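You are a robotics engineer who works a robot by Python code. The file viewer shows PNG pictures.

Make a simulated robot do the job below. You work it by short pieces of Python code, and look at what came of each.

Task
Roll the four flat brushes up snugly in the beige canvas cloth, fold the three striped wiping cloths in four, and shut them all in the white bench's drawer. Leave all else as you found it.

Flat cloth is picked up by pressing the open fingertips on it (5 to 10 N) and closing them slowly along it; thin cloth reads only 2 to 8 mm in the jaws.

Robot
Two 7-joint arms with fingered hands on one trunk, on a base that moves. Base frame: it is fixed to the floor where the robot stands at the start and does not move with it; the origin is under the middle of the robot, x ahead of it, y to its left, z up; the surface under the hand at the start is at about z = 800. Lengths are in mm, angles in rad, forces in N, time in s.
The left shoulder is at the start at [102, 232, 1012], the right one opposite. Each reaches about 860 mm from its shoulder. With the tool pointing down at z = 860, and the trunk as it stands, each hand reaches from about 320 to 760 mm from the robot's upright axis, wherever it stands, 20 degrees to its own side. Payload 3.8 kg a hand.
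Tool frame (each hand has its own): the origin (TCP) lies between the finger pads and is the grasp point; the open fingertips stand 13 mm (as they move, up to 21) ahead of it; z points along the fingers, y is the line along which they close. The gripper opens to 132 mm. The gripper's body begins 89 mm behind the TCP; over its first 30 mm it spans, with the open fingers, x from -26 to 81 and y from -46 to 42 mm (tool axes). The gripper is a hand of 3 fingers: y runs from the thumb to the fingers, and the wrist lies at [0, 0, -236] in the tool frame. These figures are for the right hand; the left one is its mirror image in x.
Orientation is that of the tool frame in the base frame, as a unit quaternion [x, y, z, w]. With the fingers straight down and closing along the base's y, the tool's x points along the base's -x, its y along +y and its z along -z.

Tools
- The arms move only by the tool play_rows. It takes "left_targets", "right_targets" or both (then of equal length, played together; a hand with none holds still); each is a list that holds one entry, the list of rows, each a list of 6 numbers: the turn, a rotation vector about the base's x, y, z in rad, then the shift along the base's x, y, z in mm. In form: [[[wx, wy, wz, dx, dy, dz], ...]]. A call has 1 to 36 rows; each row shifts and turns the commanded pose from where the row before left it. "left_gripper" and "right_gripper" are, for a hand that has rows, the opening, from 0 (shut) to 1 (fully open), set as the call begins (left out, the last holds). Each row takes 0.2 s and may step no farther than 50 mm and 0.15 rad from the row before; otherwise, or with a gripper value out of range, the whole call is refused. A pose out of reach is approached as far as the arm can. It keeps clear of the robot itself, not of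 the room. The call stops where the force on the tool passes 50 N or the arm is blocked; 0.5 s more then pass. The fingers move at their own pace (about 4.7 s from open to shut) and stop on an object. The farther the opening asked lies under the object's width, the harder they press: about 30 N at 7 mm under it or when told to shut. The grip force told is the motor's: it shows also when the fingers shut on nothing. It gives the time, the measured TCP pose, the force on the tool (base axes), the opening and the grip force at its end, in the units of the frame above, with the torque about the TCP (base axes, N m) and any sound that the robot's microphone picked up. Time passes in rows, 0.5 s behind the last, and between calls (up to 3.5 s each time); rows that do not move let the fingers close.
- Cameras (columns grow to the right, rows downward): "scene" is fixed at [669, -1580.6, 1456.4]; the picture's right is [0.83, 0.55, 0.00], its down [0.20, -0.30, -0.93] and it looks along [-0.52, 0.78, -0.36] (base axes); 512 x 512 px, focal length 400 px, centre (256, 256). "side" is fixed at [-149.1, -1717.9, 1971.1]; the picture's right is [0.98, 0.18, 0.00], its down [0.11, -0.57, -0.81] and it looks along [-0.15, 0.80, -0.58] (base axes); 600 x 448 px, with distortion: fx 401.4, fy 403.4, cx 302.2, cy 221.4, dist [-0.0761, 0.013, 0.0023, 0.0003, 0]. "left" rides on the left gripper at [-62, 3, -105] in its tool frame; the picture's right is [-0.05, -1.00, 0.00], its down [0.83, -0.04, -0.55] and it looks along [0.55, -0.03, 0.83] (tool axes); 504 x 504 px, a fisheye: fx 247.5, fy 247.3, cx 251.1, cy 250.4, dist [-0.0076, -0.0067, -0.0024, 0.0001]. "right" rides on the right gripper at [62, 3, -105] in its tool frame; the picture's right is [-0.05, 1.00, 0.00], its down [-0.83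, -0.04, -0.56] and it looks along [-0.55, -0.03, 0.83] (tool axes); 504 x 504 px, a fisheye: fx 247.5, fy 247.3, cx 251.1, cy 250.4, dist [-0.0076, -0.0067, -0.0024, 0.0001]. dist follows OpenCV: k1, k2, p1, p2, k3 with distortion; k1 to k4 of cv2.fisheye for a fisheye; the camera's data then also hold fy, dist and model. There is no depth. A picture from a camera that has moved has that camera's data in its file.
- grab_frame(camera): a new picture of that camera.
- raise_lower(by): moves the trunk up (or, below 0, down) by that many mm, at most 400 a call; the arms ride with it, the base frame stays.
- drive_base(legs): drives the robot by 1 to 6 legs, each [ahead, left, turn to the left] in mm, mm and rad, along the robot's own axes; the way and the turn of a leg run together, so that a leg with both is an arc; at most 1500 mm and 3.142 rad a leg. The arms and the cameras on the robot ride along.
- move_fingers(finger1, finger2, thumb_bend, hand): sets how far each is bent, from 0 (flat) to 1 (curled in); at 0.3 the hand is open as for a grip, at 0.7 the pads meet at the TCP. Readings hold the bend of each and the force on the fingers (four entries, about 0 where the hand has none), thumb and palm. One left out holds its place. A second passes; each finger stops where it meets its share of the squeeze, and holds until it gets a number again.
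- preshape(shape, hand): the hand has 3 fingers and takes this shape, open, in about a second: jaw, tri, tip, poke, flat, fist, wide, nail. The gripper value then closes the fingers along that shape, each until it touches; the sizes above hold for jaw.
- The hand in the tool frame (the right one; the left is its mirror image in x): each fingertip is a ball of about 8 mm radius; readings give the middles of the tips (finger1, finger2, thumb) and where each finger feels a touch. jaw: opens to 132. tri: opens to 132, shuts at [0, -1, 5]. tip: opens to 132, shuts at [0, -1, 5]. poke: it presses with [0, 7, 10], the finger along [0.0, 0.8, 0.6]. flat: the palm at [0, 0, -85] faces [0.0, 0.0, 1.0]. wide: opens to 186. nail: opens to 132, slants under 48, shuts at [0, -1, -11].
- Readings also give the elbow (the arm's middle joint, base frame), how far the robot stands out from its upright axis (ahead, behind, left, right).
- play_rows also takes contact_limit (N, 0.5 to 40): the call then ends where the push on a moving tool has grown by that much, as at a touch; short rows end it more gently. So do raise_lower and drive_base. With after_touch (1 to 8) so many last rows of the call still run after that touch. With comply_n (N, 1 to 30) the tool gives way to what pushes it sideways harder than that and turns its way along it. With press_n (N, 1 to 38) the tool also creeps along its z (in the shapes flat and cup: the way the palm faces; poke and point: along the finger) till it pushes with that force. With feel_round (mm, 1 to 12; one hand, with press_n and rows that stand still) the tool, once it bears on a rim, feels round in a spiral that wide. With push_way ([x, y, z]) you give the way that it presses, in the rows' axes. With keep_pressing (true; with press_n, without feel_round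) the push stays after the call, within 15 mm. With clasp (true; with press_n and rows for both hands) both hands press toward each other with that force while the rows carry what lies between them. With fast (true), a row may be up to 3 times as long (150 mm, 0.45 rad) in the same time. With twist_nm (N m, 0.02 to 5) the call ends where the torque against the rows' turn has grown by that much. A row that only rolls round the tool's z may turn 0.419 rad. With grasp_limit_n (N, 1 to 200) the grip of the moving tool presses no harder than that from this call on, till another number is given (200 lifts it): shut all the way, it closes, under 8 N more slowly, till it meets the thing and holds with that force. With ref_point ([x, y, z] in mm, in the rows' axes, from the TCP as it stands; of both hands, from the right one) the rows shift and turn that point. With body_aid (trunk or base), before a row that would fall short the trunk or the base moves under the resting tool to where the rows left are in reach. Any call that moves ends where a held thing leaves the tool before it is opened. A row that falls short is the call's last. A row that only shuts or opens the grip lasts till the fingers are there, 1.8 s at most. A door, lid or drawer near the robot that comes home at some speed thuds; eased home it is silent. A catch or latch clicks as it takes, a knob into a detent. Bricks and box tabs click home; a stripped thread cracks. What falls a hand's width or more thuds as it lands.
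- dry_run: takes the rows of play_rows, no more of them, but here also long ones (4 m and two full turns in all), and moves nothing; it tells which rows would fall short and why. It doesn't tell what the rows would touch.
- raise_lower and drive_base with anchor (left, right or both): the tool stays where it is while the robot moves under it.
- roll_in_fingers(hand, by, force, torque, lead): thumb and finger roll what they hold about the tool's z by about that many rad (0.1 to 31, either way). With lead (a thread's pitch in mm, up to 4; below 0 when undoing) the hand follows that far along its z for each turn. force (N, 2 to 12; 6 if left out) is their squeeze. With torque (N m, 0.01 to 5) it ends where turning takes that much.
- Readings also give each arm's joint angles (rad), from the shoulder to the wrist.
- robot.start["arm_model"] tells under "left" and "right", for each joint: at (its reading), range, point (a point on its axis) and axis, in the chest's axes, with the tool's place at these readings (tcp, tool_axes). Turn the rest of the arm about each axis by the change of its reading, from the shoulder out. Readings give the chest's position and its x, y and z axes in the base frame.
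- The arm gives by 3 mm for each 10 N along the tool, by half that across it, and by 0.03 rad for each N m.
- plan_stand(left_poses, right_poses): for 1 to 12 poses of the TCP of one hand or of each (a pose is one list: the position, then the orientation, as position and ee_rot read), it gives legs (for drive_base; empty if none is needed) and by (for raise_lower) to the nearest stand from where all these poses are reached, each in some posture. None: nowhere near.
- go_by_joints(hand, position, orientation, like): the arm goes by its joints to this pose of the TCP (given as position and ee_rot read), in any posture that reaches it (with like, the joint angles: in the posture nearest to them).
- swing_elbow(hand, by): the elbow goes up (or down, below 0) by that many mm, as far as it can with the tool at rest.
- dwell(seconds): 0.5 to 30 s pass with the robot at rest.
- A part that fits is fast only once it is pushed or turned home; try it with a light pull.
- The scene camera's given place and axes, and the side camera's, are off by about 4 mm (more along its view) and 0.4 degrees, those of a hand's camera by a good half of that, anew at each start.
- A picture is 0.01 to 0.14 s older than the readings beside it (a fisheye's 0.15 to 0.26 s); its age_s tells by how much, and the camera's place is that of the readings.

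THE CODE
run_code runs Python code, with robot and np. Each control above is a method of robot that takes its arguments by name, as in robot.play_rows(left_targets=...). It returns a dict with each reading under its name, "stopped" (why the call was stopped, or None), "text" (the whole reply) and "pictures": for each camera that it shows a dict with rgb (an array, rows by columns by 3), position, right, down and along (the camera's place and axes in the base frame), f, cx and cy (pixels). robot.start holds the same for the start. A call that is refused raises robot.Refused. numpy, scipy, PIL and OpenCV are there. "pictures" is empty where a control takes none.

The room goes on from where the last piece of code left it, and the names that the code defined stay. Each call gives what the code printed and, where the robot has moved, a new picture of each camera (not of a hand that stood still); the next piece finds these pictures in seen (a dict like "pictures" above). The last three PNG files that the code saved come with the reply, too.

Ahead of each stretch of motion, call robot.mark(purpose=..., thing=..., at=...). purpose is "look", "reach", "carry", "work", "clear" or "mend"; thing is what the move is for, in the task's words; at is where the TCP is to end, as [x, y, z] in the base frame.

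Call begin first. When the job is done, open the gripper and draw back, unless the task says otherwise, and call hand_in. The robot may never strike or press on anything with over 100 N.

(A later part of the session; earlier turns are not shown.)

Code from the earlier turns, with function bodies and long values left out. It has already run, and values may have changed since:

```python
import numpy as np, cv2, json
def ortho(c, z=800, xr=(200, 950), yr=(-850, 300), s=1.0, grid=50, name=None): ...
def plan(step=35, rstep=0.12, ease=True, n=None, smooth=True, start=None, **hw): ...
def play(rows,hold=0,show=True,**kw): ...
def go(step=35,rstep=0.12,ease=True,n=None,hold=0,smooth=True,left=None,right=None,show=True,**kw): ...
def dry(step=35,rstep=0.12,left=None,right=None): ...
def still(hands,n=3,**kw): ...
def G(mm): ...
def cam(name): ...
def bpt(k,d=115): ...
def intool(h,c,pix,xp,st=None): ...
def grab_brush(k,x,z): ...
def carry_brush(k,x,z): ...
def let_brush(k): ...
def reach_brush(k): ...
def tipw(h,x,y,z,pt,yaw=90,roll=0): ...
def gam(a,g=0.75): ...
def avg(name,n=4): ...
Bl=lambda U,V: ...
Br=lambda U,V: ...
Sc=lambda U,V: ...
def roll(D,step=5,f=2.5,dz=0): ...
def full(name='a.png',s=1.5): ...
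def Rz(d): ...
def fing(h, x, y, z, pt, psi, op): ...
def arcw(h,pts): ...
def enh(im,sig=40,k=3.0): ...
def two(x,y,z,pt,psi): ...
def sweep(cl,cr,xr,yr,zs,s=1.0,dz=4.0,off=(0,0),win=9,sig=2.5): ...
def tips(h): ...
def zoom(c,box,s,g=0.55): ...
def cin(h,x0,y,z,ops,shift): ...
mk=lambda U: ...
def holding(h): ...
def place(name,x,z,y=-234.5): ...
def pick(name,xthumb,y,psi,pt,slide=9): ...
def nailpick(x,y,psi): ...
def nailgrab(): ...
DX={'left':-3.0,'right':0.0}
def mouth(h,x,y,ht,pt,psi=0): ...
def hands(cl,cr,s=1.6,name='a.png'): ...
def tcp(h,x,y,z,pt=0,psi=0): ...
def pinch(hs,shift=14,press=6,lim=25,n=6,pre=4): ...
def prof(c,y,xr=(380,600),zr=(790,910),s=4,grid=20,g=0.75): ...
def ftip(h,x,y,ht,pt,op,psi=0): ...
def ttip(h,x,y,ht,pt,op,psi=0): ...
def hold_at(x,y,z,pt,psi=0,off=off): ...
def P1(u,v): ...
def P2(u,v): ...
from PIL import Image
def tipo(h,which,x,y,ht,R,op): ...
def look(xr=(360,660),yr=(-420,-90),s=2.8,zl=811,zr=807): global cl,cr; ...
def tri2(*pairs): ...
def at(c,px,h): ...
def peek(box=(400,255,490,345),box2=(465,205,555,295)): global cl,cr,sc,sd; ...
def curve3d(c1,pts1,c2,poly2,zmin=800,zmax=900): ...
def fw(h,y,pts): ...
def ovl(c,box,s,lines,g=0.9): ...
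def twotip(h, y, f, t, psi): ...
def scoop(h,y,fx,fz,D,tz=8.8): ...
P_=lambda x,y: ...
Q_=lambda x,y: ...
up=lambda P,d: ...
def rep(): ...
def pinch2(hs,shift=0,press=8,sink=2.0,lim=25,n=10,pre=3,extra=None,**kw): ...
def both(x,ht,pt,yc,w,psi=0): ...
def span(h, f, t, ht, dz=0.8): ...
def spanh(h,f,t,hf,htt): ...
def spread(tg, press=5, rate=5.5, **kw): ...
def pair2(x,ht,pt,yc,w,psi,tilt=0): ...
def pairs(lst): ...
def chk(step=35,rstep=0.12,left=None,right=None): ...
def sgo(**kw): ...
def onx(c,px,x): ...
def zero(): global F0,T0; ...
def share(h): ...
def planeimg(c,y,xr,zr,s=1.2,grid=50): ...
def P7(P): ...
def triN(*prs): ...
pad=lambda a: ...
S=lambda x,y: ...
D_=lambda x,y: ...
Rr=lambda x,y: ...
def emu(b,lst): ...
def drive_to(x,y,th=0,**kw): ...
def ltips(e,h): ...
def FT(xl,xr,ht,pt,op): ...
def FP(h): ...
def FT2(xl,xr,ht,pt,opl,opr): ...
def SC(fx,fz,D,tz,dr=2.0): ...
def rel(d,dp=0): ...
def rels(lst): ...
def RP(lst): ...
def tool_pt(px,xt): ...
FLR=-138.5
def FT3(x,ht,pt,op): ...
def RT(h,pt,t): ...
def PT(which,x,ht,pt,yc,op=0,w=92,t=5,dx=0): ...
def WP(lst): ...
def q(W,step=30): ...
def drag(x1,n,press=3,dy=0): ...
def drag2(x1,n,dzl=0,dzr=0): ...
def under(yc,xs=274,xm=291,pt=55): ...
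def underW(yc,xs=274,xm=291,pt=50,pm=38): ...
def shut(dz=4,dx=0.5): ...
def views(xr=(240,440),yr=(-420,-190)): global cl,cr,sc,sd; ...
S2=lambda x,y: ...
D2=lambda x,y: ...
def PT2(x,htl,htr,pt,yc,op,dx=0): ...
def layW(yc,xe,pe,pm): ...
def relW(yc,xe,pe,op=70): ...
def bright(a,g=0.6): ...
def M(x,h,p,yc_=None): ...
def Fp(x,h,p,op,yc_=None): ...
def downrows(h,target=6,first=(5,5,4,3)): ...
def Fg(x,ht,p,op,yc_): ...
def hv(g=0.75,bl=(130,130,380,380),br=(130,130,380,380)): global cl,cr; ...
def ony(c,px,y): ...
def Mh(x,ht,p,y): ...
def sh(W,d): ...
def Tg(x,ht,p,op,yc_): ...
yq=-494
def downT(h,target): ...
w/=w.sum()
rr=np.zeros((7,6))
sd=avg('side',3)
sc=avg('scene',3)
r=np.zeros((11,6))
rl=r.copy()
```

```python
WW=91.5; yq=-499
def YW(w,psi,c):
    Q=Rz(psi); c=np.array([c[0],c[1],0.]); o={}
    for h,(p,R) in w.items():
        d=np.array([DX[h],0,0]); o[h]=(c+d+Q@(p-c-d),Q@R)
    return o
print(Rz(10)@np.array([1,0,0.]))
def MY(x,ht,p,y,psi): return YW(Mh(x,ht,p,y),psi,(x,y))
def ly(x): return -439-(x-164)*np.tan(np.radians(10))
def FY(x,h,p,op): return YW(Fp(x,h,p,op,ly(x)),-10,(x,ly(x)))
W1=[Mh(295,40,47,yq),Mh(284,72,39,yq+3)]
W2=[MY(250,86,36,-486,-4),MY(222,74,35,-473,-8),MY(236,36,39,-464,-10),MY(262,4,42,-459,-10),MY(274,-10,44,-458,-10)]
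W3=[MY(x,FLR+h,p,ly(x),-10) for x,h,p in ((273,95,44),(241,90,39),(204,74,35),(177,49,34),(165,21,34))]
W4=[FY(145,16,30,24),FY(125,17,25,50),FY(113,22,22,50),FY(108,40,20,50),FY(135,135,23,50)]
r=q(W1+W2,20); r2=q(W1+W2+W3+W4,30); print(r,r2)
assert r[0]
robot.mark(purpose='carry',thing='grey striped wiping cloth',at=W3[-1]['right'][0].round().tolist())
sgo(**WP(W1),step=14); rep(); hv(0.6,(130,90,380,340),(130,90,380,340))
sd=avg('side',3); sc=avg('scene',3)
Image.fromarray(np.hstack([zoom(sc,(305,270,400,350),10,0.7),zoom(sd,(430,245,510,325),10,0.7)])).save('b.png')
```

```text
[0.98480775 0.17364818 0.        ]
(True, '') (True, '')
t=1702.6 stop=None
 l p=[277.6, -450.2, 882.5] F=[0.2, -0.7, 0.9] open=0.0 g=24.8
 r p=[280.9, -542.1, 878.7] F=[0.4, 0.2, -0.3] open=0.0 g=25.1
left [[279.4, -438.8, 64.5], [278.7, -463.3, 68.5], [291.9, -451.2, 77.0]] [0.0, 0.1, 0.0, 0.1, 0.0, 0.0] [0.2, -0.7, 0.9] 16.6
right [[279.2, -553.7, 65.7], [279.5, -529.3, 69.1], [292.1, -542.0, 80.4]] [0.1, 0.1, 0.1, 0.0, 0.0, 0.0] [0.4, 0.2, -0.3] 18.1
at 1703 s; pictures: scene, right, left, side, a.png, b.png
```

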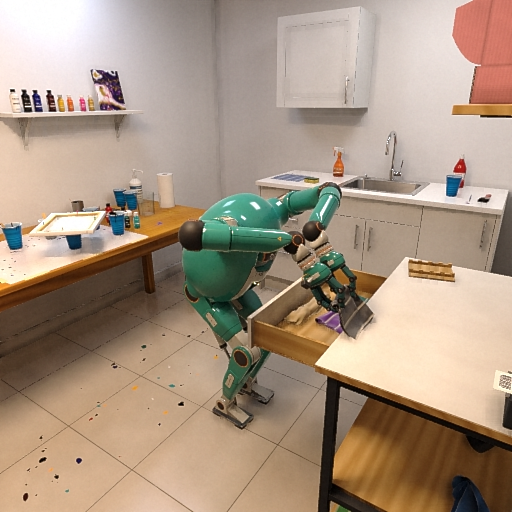

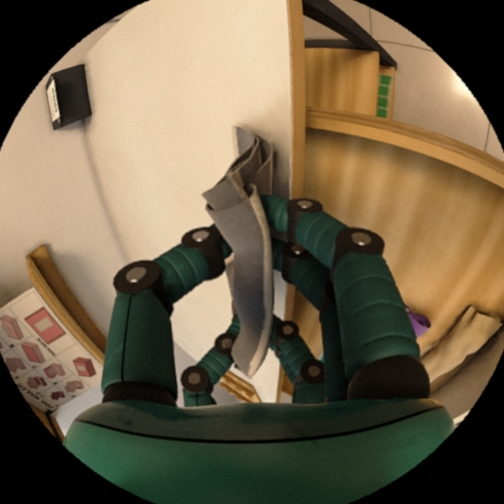

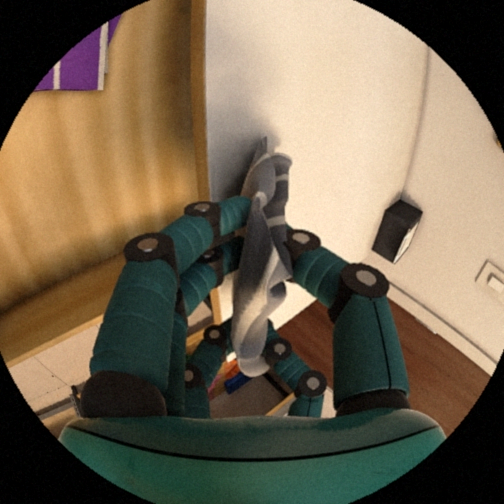

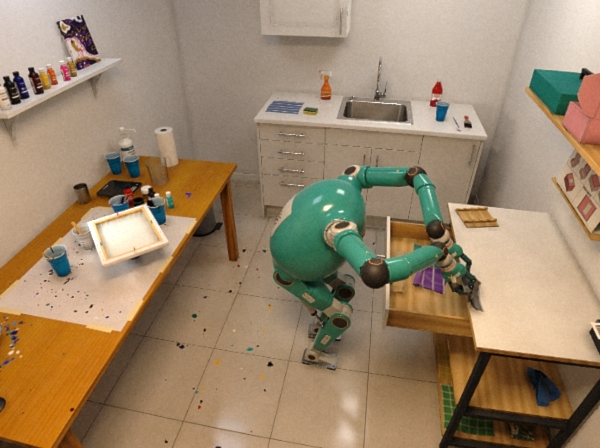

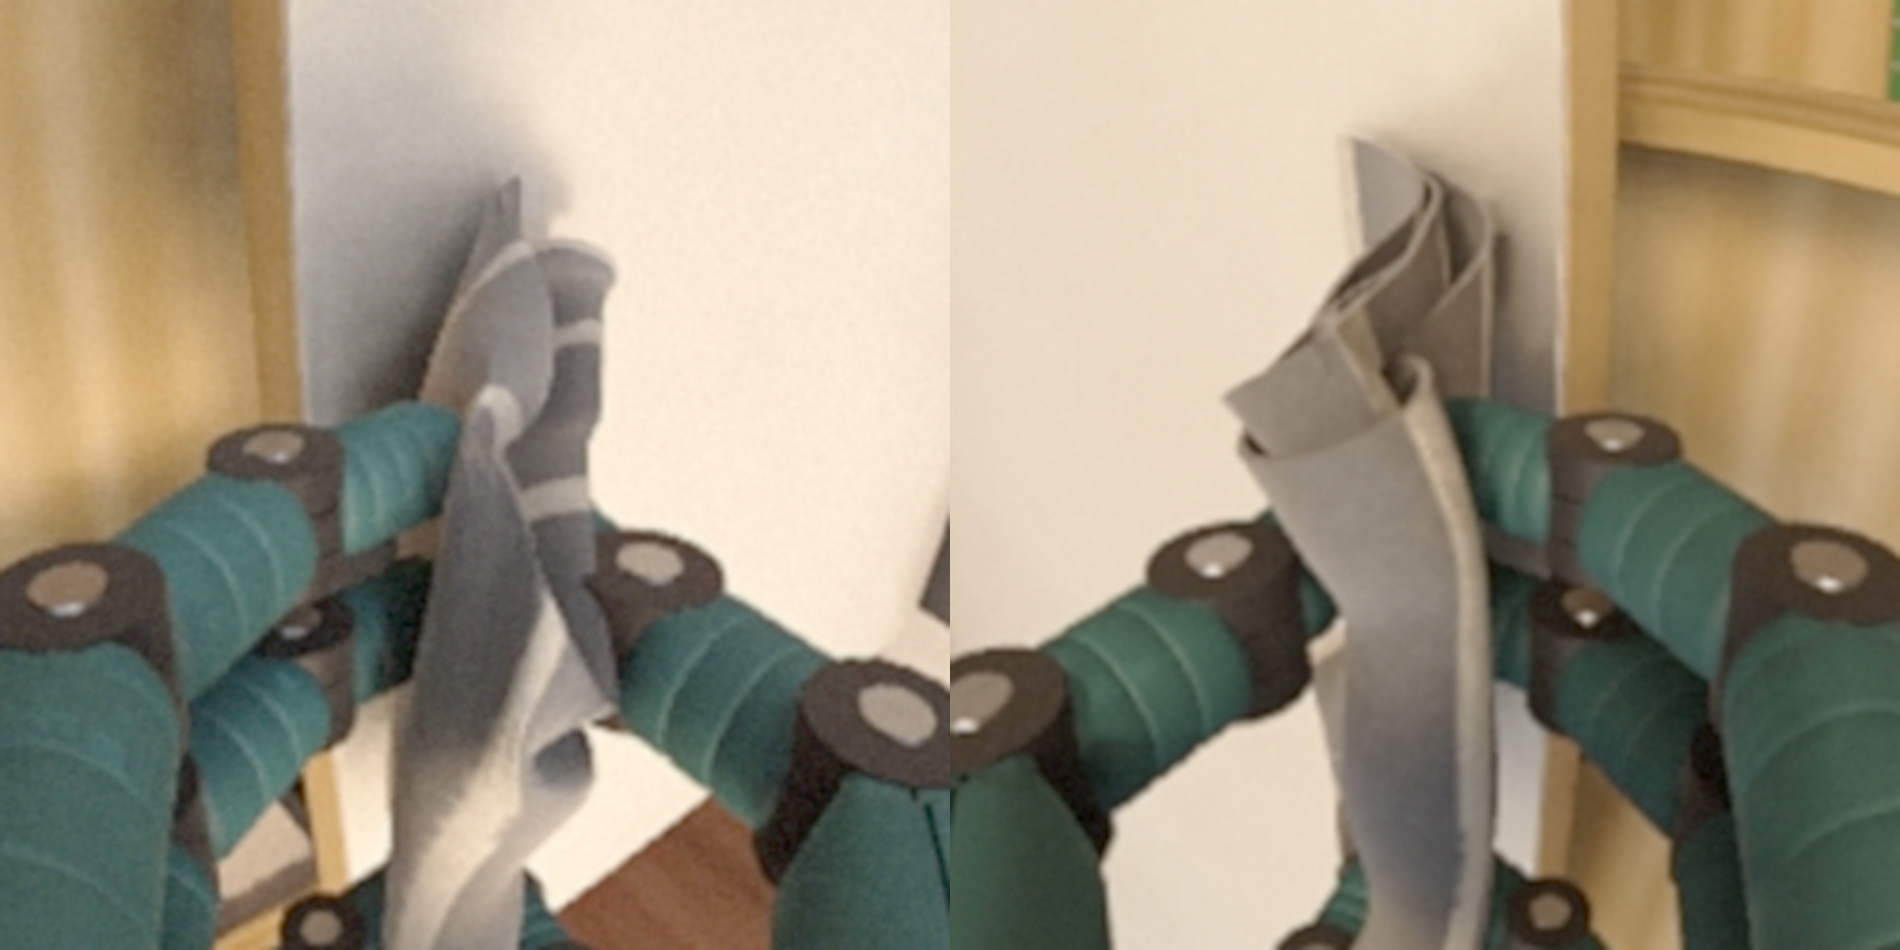

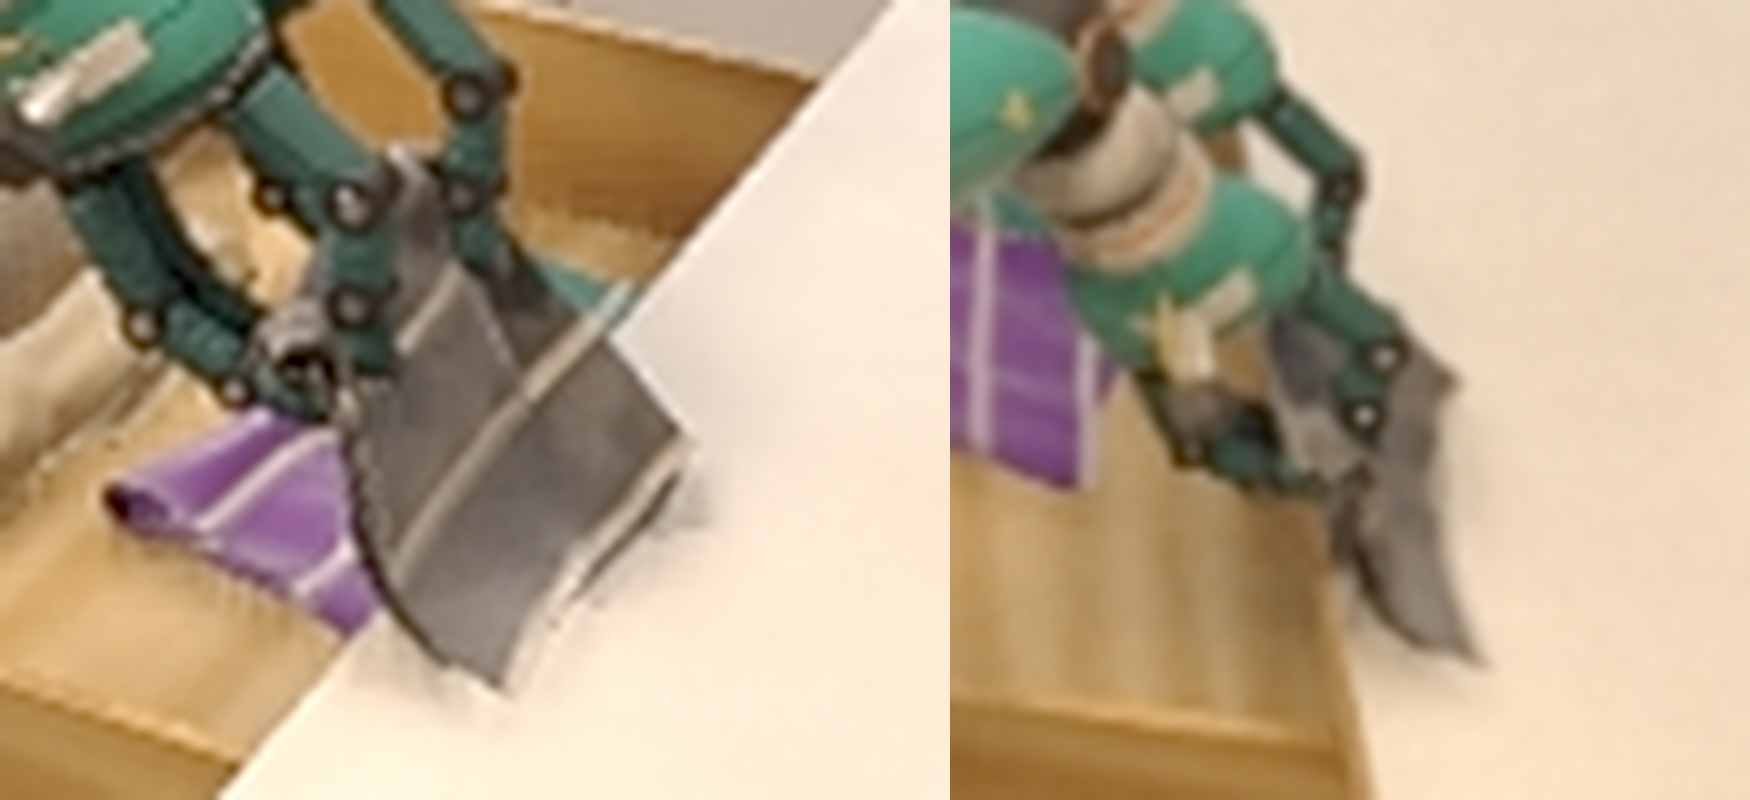

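```python
sgo(**WP(W2),step=17); rep(); cl=avg('left',2); cr=avg('right',2); hands(cl,cr)
sd=avg('side',3); sc=avg('scene',3)
Image.fromarray(np.hstack([zoom(sc,(290,280,385,360),10,0.7),zoom(sd,(415,255,495,335),10,0.7)])).save('b.png'); print(cr['position'])
```

```text
t=1705.6 stop=None
 l p=[275.4, -412.3, 799.4] F=[-0.8, -1.2, 0.5] open=0.0 g=24.8
 r p=[262.2, -503.0, 796.3] F=[0.6, 0.7, -0.3] open=0.0 g=24.6
left [[280.1, -401.1, -18.8], [275.0, -425.1, -14.6], [289.2, -415.1, -5.1]] [0.0, 0.1, 0.1, 0.0, 0.0, 0.0] [-0.8, -1.2, 0.5] 16.6
right [[260.2, -514.7, -15.4], [263.4, -490.2, -13.3], [272.9, -504.7, -1.2]] [0.0, 0.0, 0.1, 0.0, 0.1, 0.1] [0.6, 0.7, -0.3] 17.3
[ 179.7 -560.4  864.6]
at 1707 s; pictures: scene, right, left, side, a.png, b.png
```

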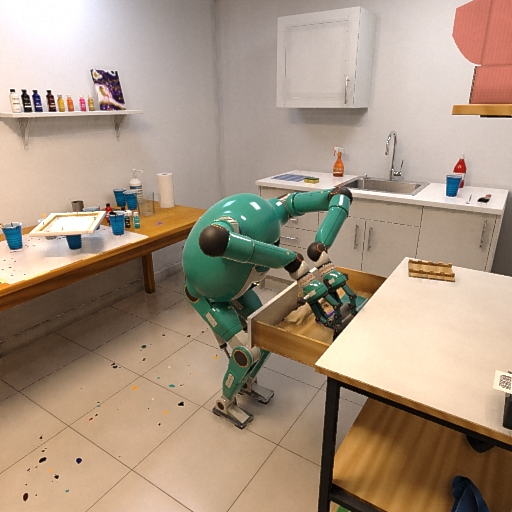

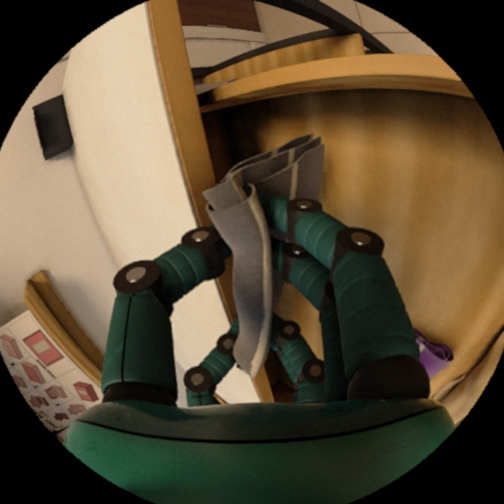

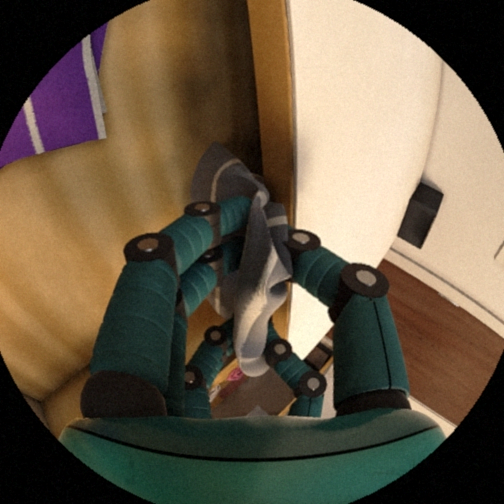

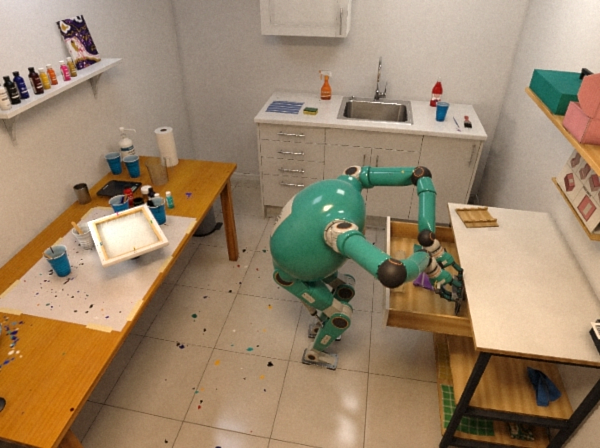

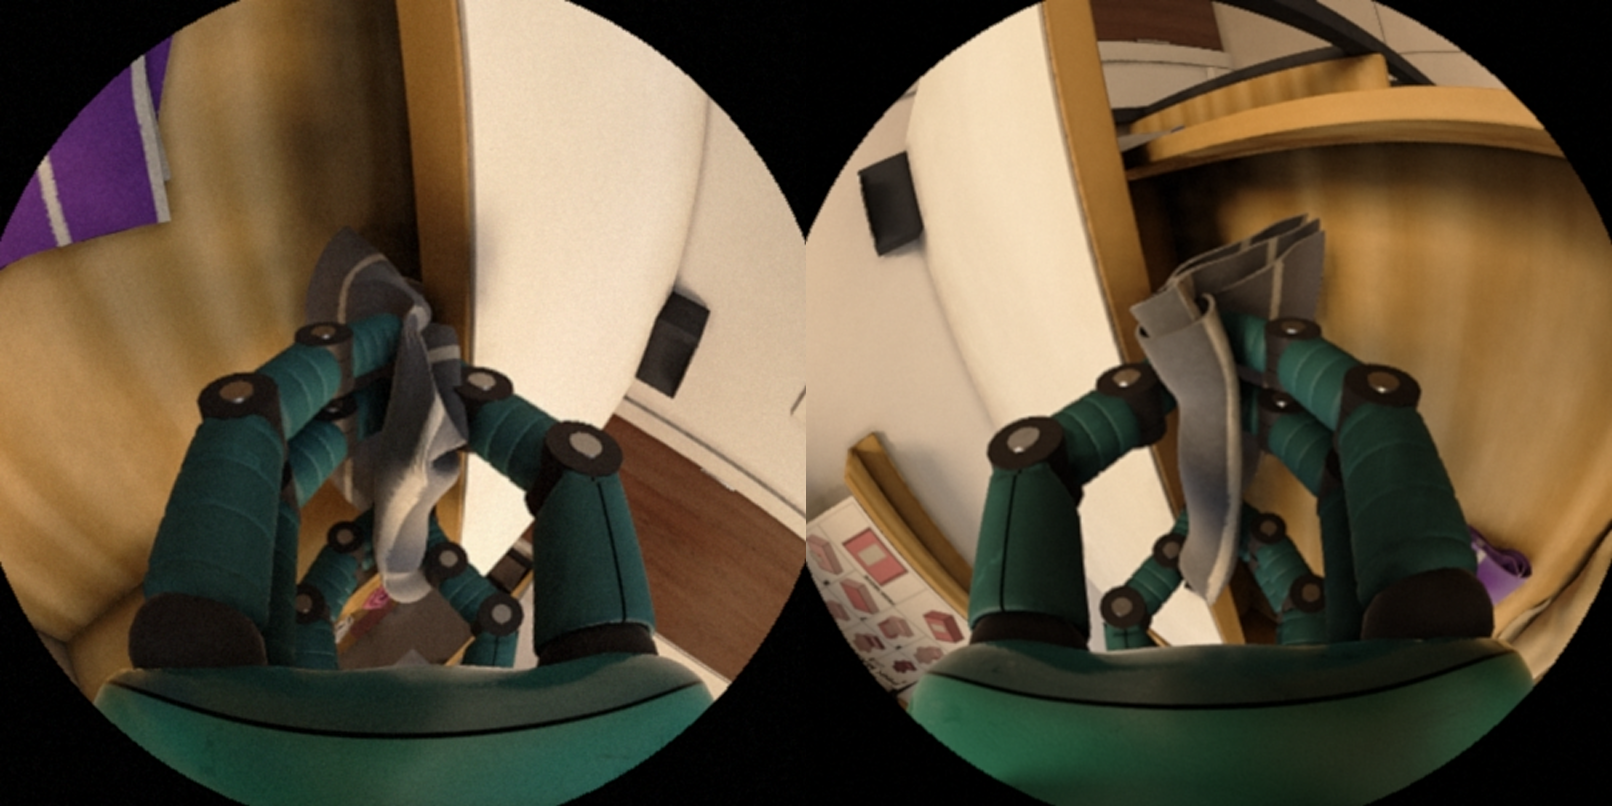

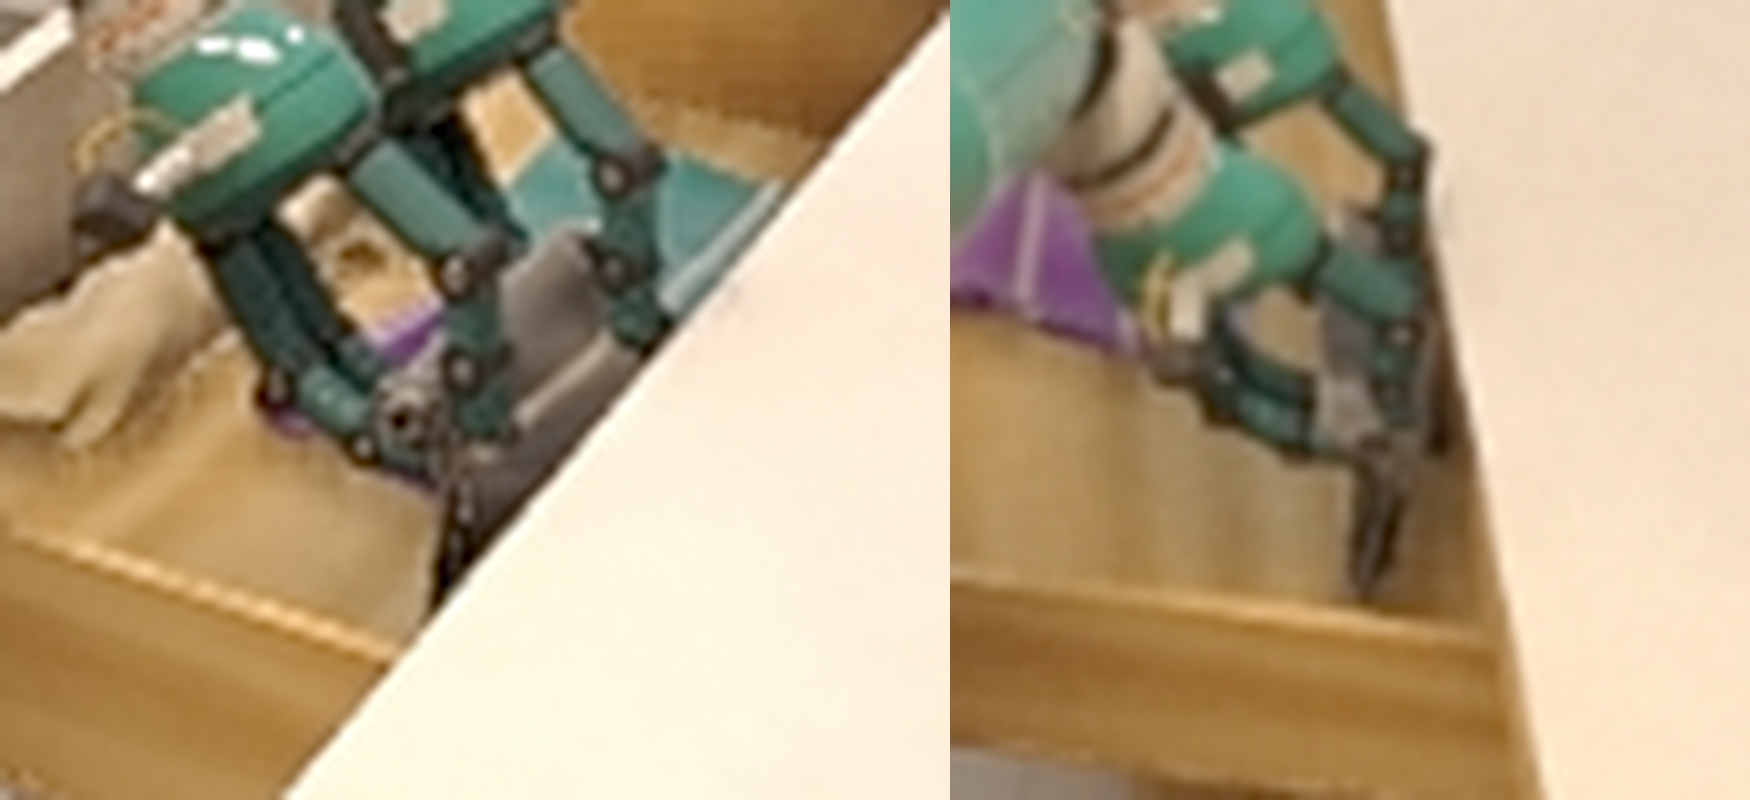

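```python
W3=[MY(x,FLR+h,p,ly(x),-10) for x,h,p in ((273,90,44),(243,86,39),(207,71,35),(181,47,34),(169,21,34))]
W4=[FY(149,16,30,24),FY(127,17,25,52),FY(113,22,22,52),FY(108,40,20,52),FY(125,135,23,52)]
r=q(W3+W4,14); print(r); assert r[0]
sgo(**WP(W3),step=13); rep()
cl=avg('left',3); cr=avg('right',3)
Image.fromarray(np.hstack([bright(zoom(cl,(160,100,400,360),4.0,0.6),0.7),bright(zoom(cr,(130,100,370,360),4.0,0.6),0.75)])).save('a.png')
sd=avg('side',3); Image.fromarray(zoom(sd,(395,255,475,335),11,0.7)).save('b.png')
```

```text
(True, '')
t=1710.3 stop=None
 l p=[170.9, -394.0, 694.2] F=[-0.6, -3.1, 0.8] open=0.0 g=25.4
 r p=[158.0, -484.6, 688.8] F=[0.7, 2.4, -0.1] open=0.0 g=24.7
left [[173.7, -382.5, -123.8], [169.3, -406.5, -119.5], [184.9, -396.9, -112.2]] [0.0, 0.1, 0.0, 0.1, 0.1, 0.0] [-0.6, -3.1, 0.8] 16.6
right [[154.4, -496.0, -122.8], [157.9, -471.9, -120.7], [169.4, -486.6, -110.5]] [0.1, 0.0, 0.0, 0.0, 0.0, 0.1] [0.7, 2.4, -0.1] 17.4
at 1710 s; pictures: scene, right, left, side, a.png, b.png
```

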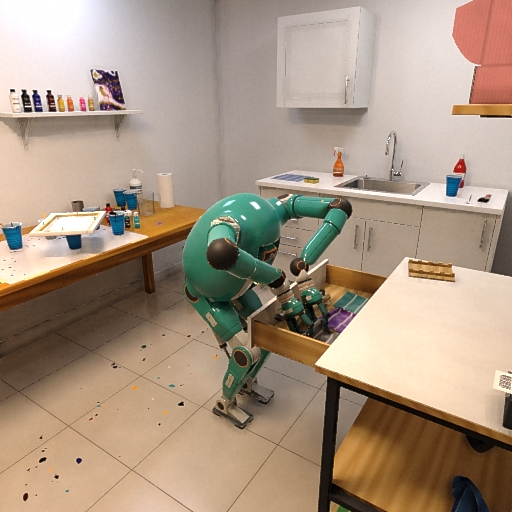

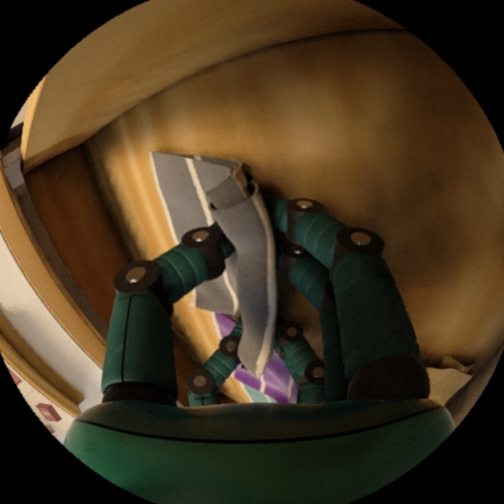

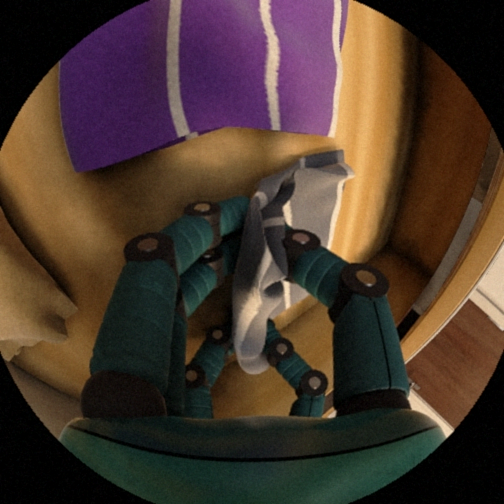

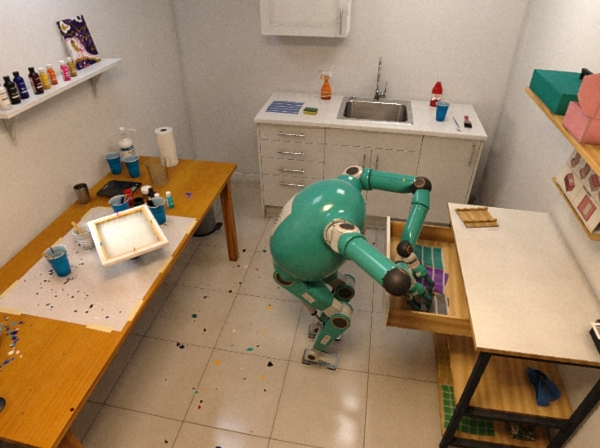

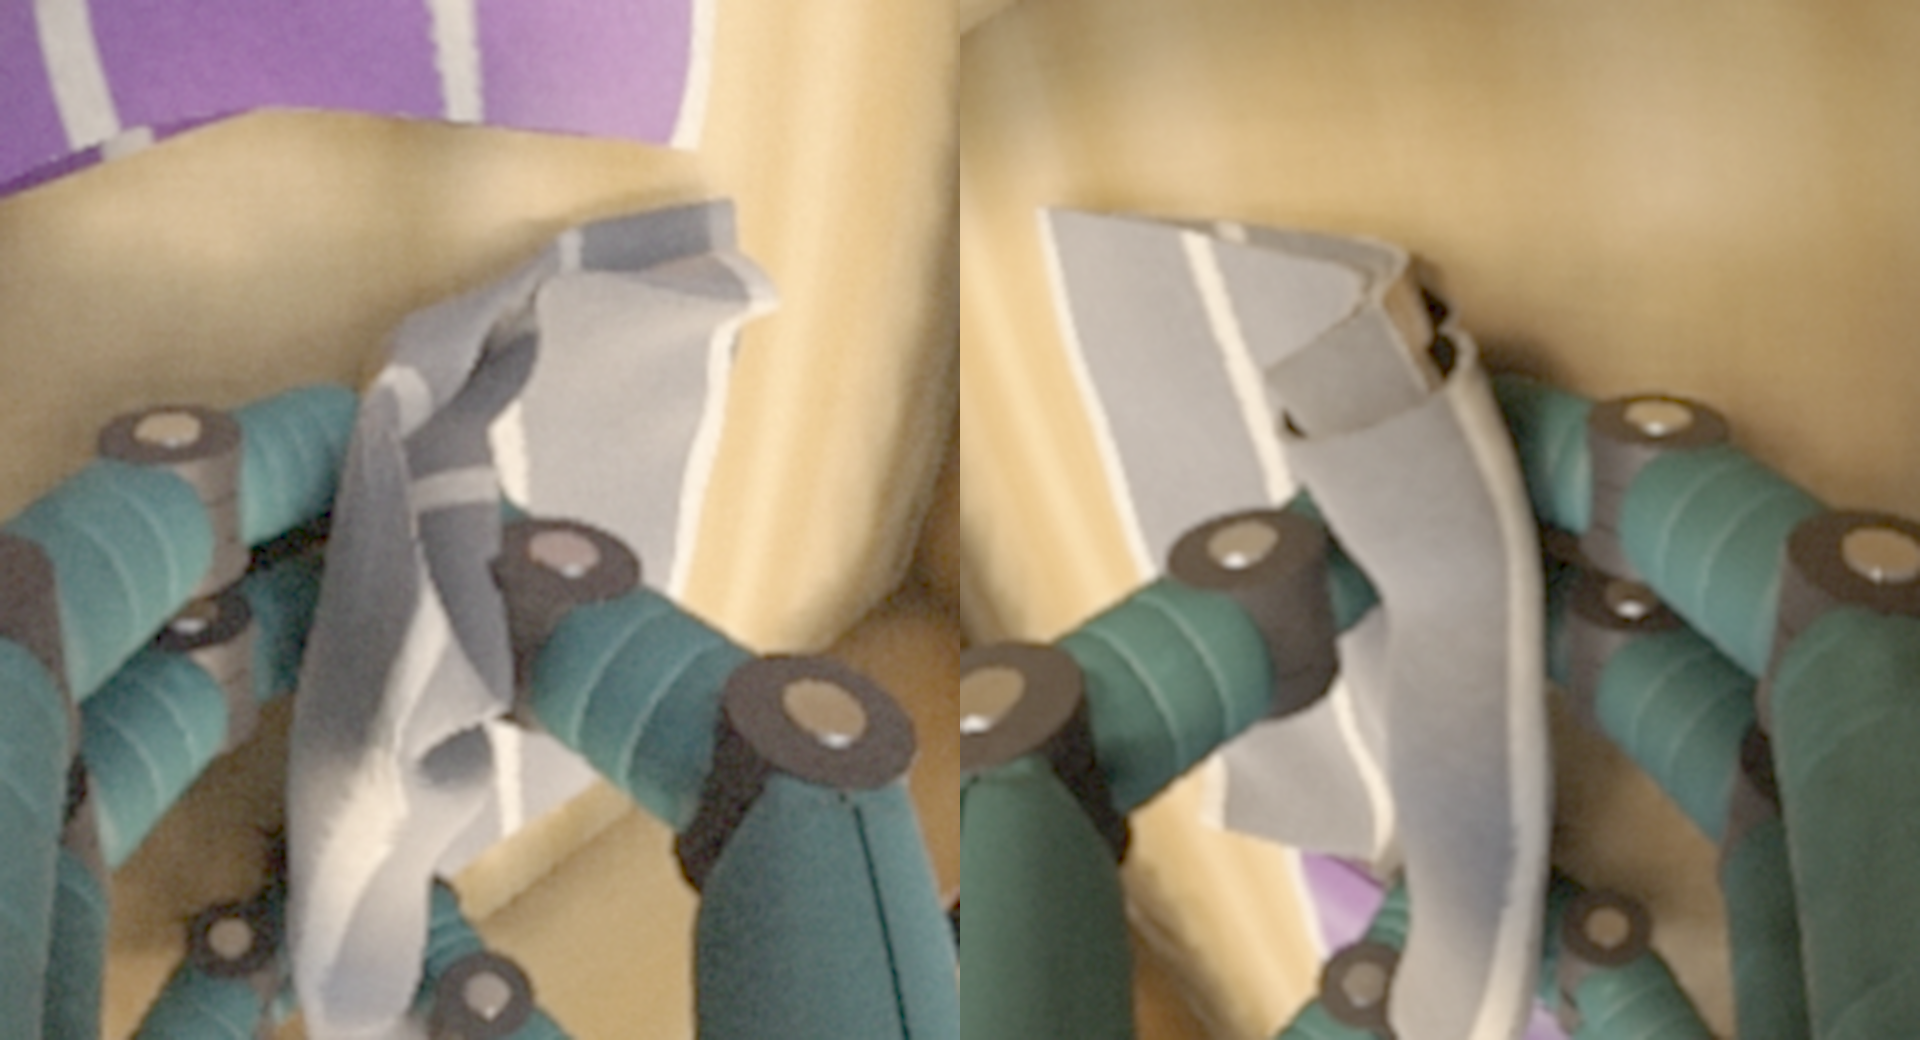

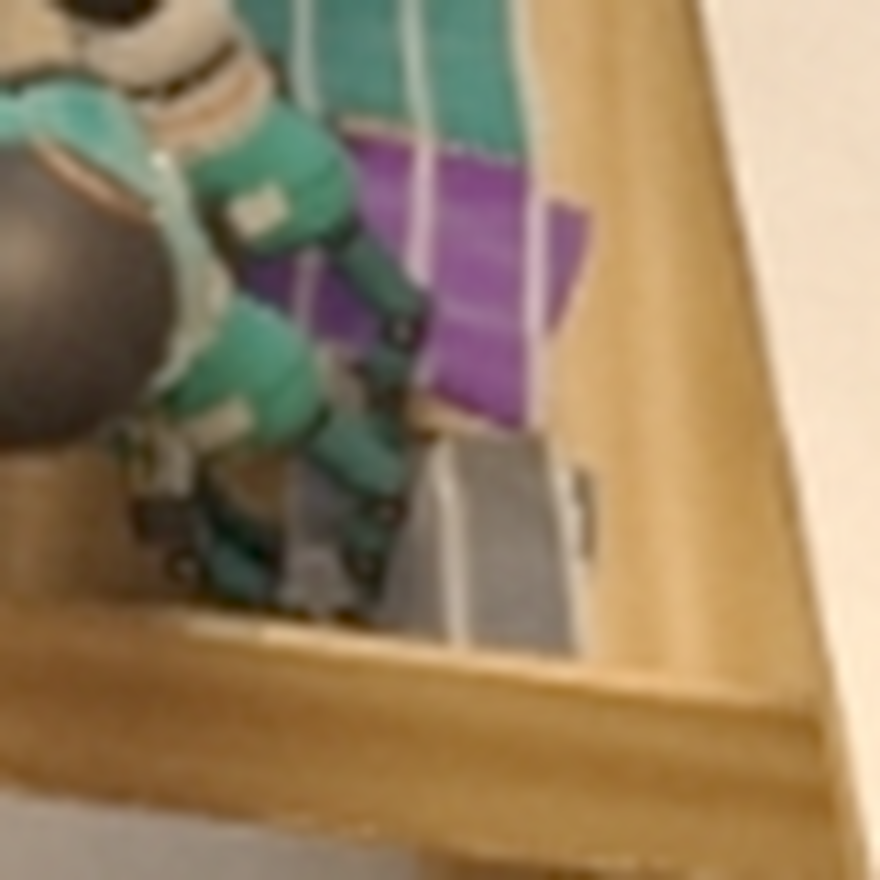

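```python
WW=93
W4=[FY(149,16,30,24),FY(125,17,25,54)]
robot.mark(purpose='clear',thing='grey striped wiping cloth',at=W4[-1]['right'][0].round().tolist())
sgo(**WP(W4),n=10,ease=False,left_gripper=G(54),right_gripper=G(54)); rep()
cl=avg('left',3); cr=avg('right',3)
Image.fromarray(np.hstack([bright(zoom(cl,(60,100,400,380),2.8,0.6),0.7),bright(zoom(cr,(110,100,450,380),2.8,0.6),0.7)])).save('a.png')
```

```text
t=1712.7 stop=None
 l p=[160.3, -390.5, 704.6] F=[-0.2, 0.6, 0.7] open=55.1 g=0.2
 r p=[145.5, -484.2, 701.2] F=[0.3, -0.6, -0.2] open=54.6 g=0.0
left [[135.7, -374.6, -122.1], [130.4, -397.1, -119.8], [198.1, -397.3, -90.4]] [0.0, 0.1, 0.0, 0.0, 0.0, 0.1] [-0.2, 0.6, 0.7] 72.7
right [[115.0, -491.0, -123.7], [118.2, -467.7, -119.6], [179.5, -489.7, -89.5]] [0.0, 0.1, 0.0, 0.1, 0.1, 0.0] [0.3, -0.6, -0.2] 71.5
at 1713 s; pictures: scene, right, left, side, a.png
```

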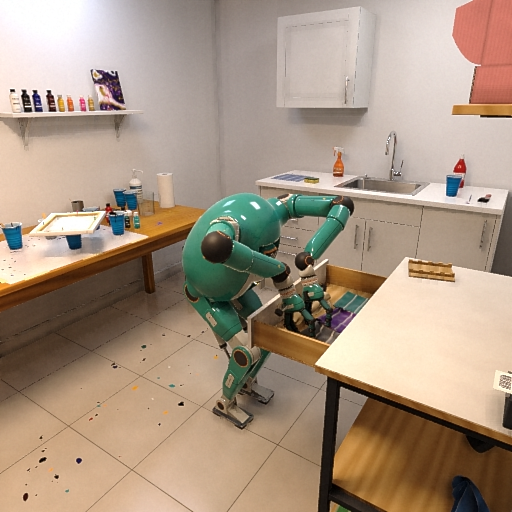

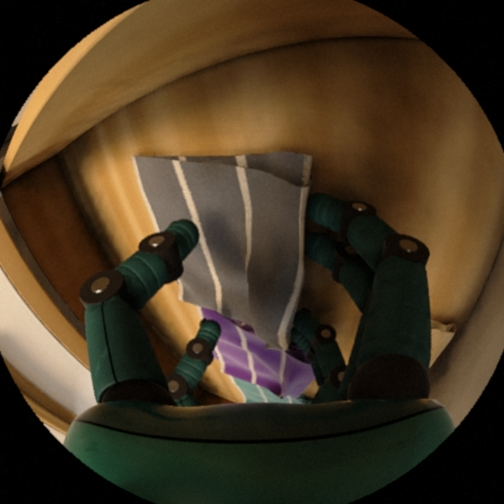

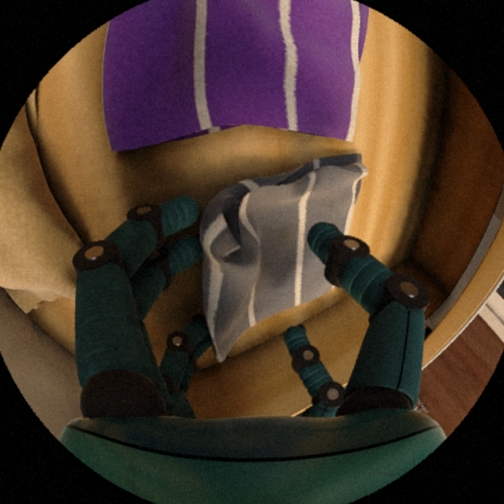

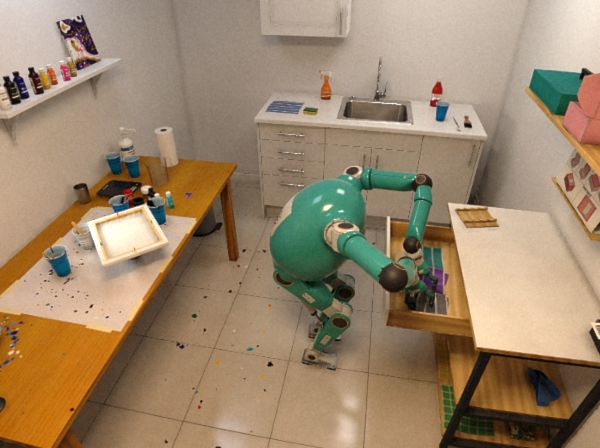

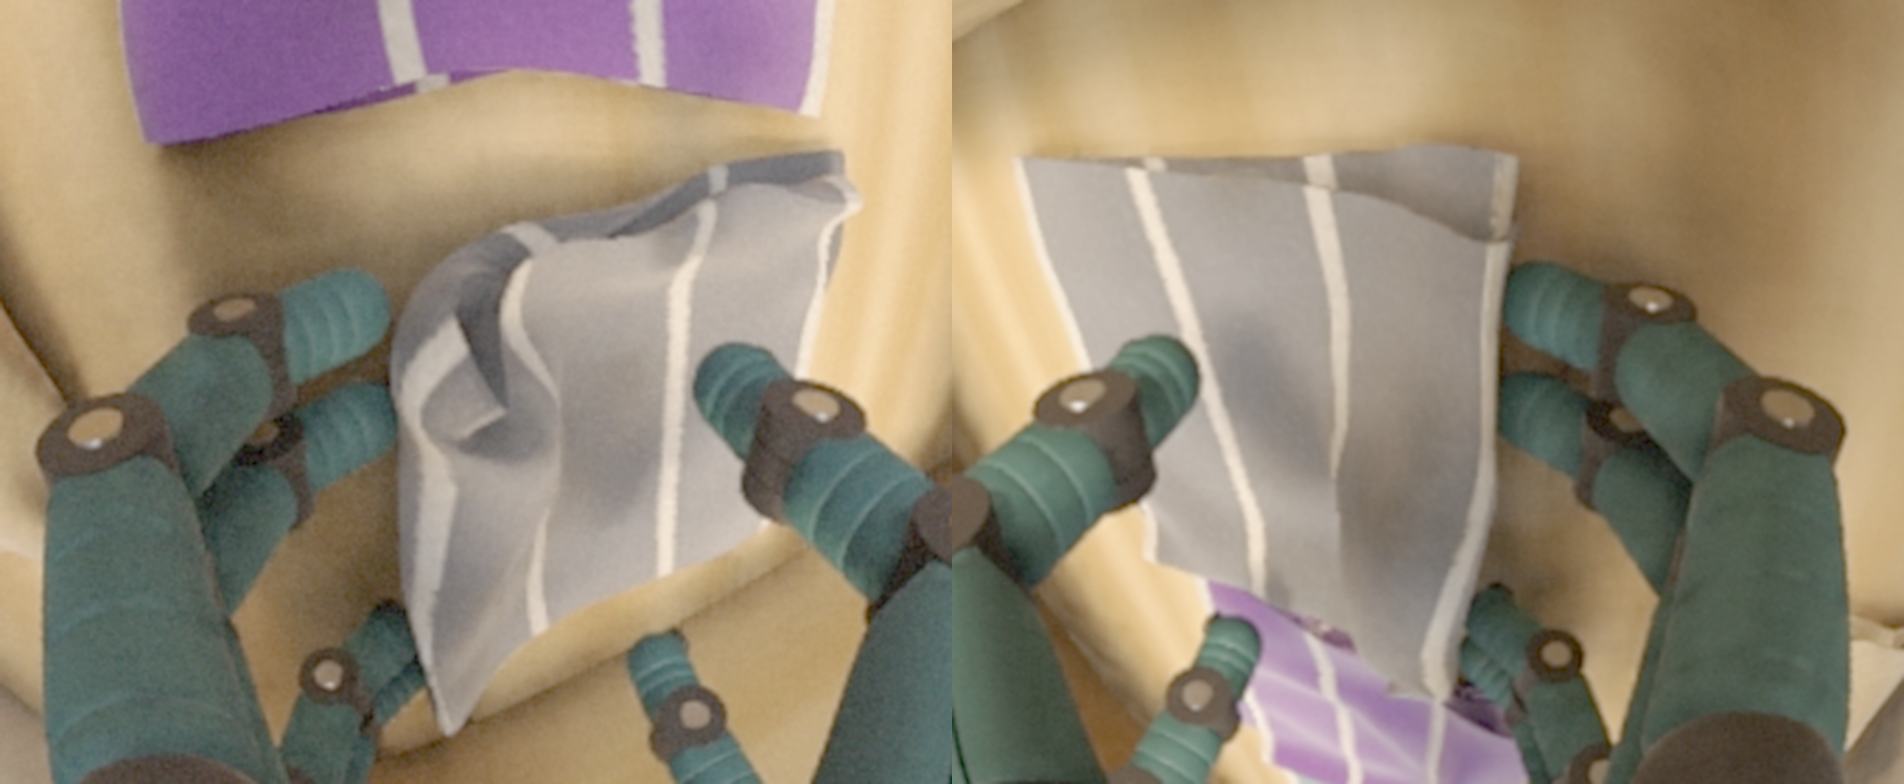

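```python
W=[FY(114,21,23,54),FY(107,38,21,54),FY(109,74,20,54),MY(170,35,22,-420,-5)]
r=q(W,12); print(r); assert r[0]
sgo(**WP(W),step=13); rep()
cl=avg('left',4); cr=avg('right',4)
Image.fromarray(bright(np.hstack([ortho(cl,676,(0,320),(-580,-240),s=2.8,grid=20),ortho(cr,672,(0,320),(-580,-240),s=2.8,grid=20)]),0.8)).save('c.png')
hands(cl,cr)
sd=avg('side',4); sc=avg('scene',4)
Image.fromarray(np.hstack([zoom(sc,(265,270,385,360),9,0.8),zoom(sd,(380,230,470,320),9,0.8)])).save('b.png')
```

```text
(True, '')
t=1716.0 stop=None
 l p=[169.1, -372.8, 845.1] F=[-0.1, 0.3, 0.6] open=55.1 g=0.1
 r p=[165.0, -466.5, 842.4] F=[0.1, -0.8, -0.2] open=54.6 g=0.1
left [[142.3, -359.2, 19.8], [139.0, -382.0, 22.5], [207.8, -376.8, 48.2]] [0.1, 0.0, 0.1, 0.1, 0.2, 0.1] [-0.1, 0.3, 0.6] 72.7
right [[134.1, -476.1, 19.1], [135.4, -452.6, 23.1], [200.0, -468.8, 49.9]] [0.1, 0.0, 0.0, 0.1, 0.1, 0.0] [0.1, -0.8, -0.2] 71.5
at 1716 s; pictures: scene, right, left, side, c.png, a.png, b.png
```

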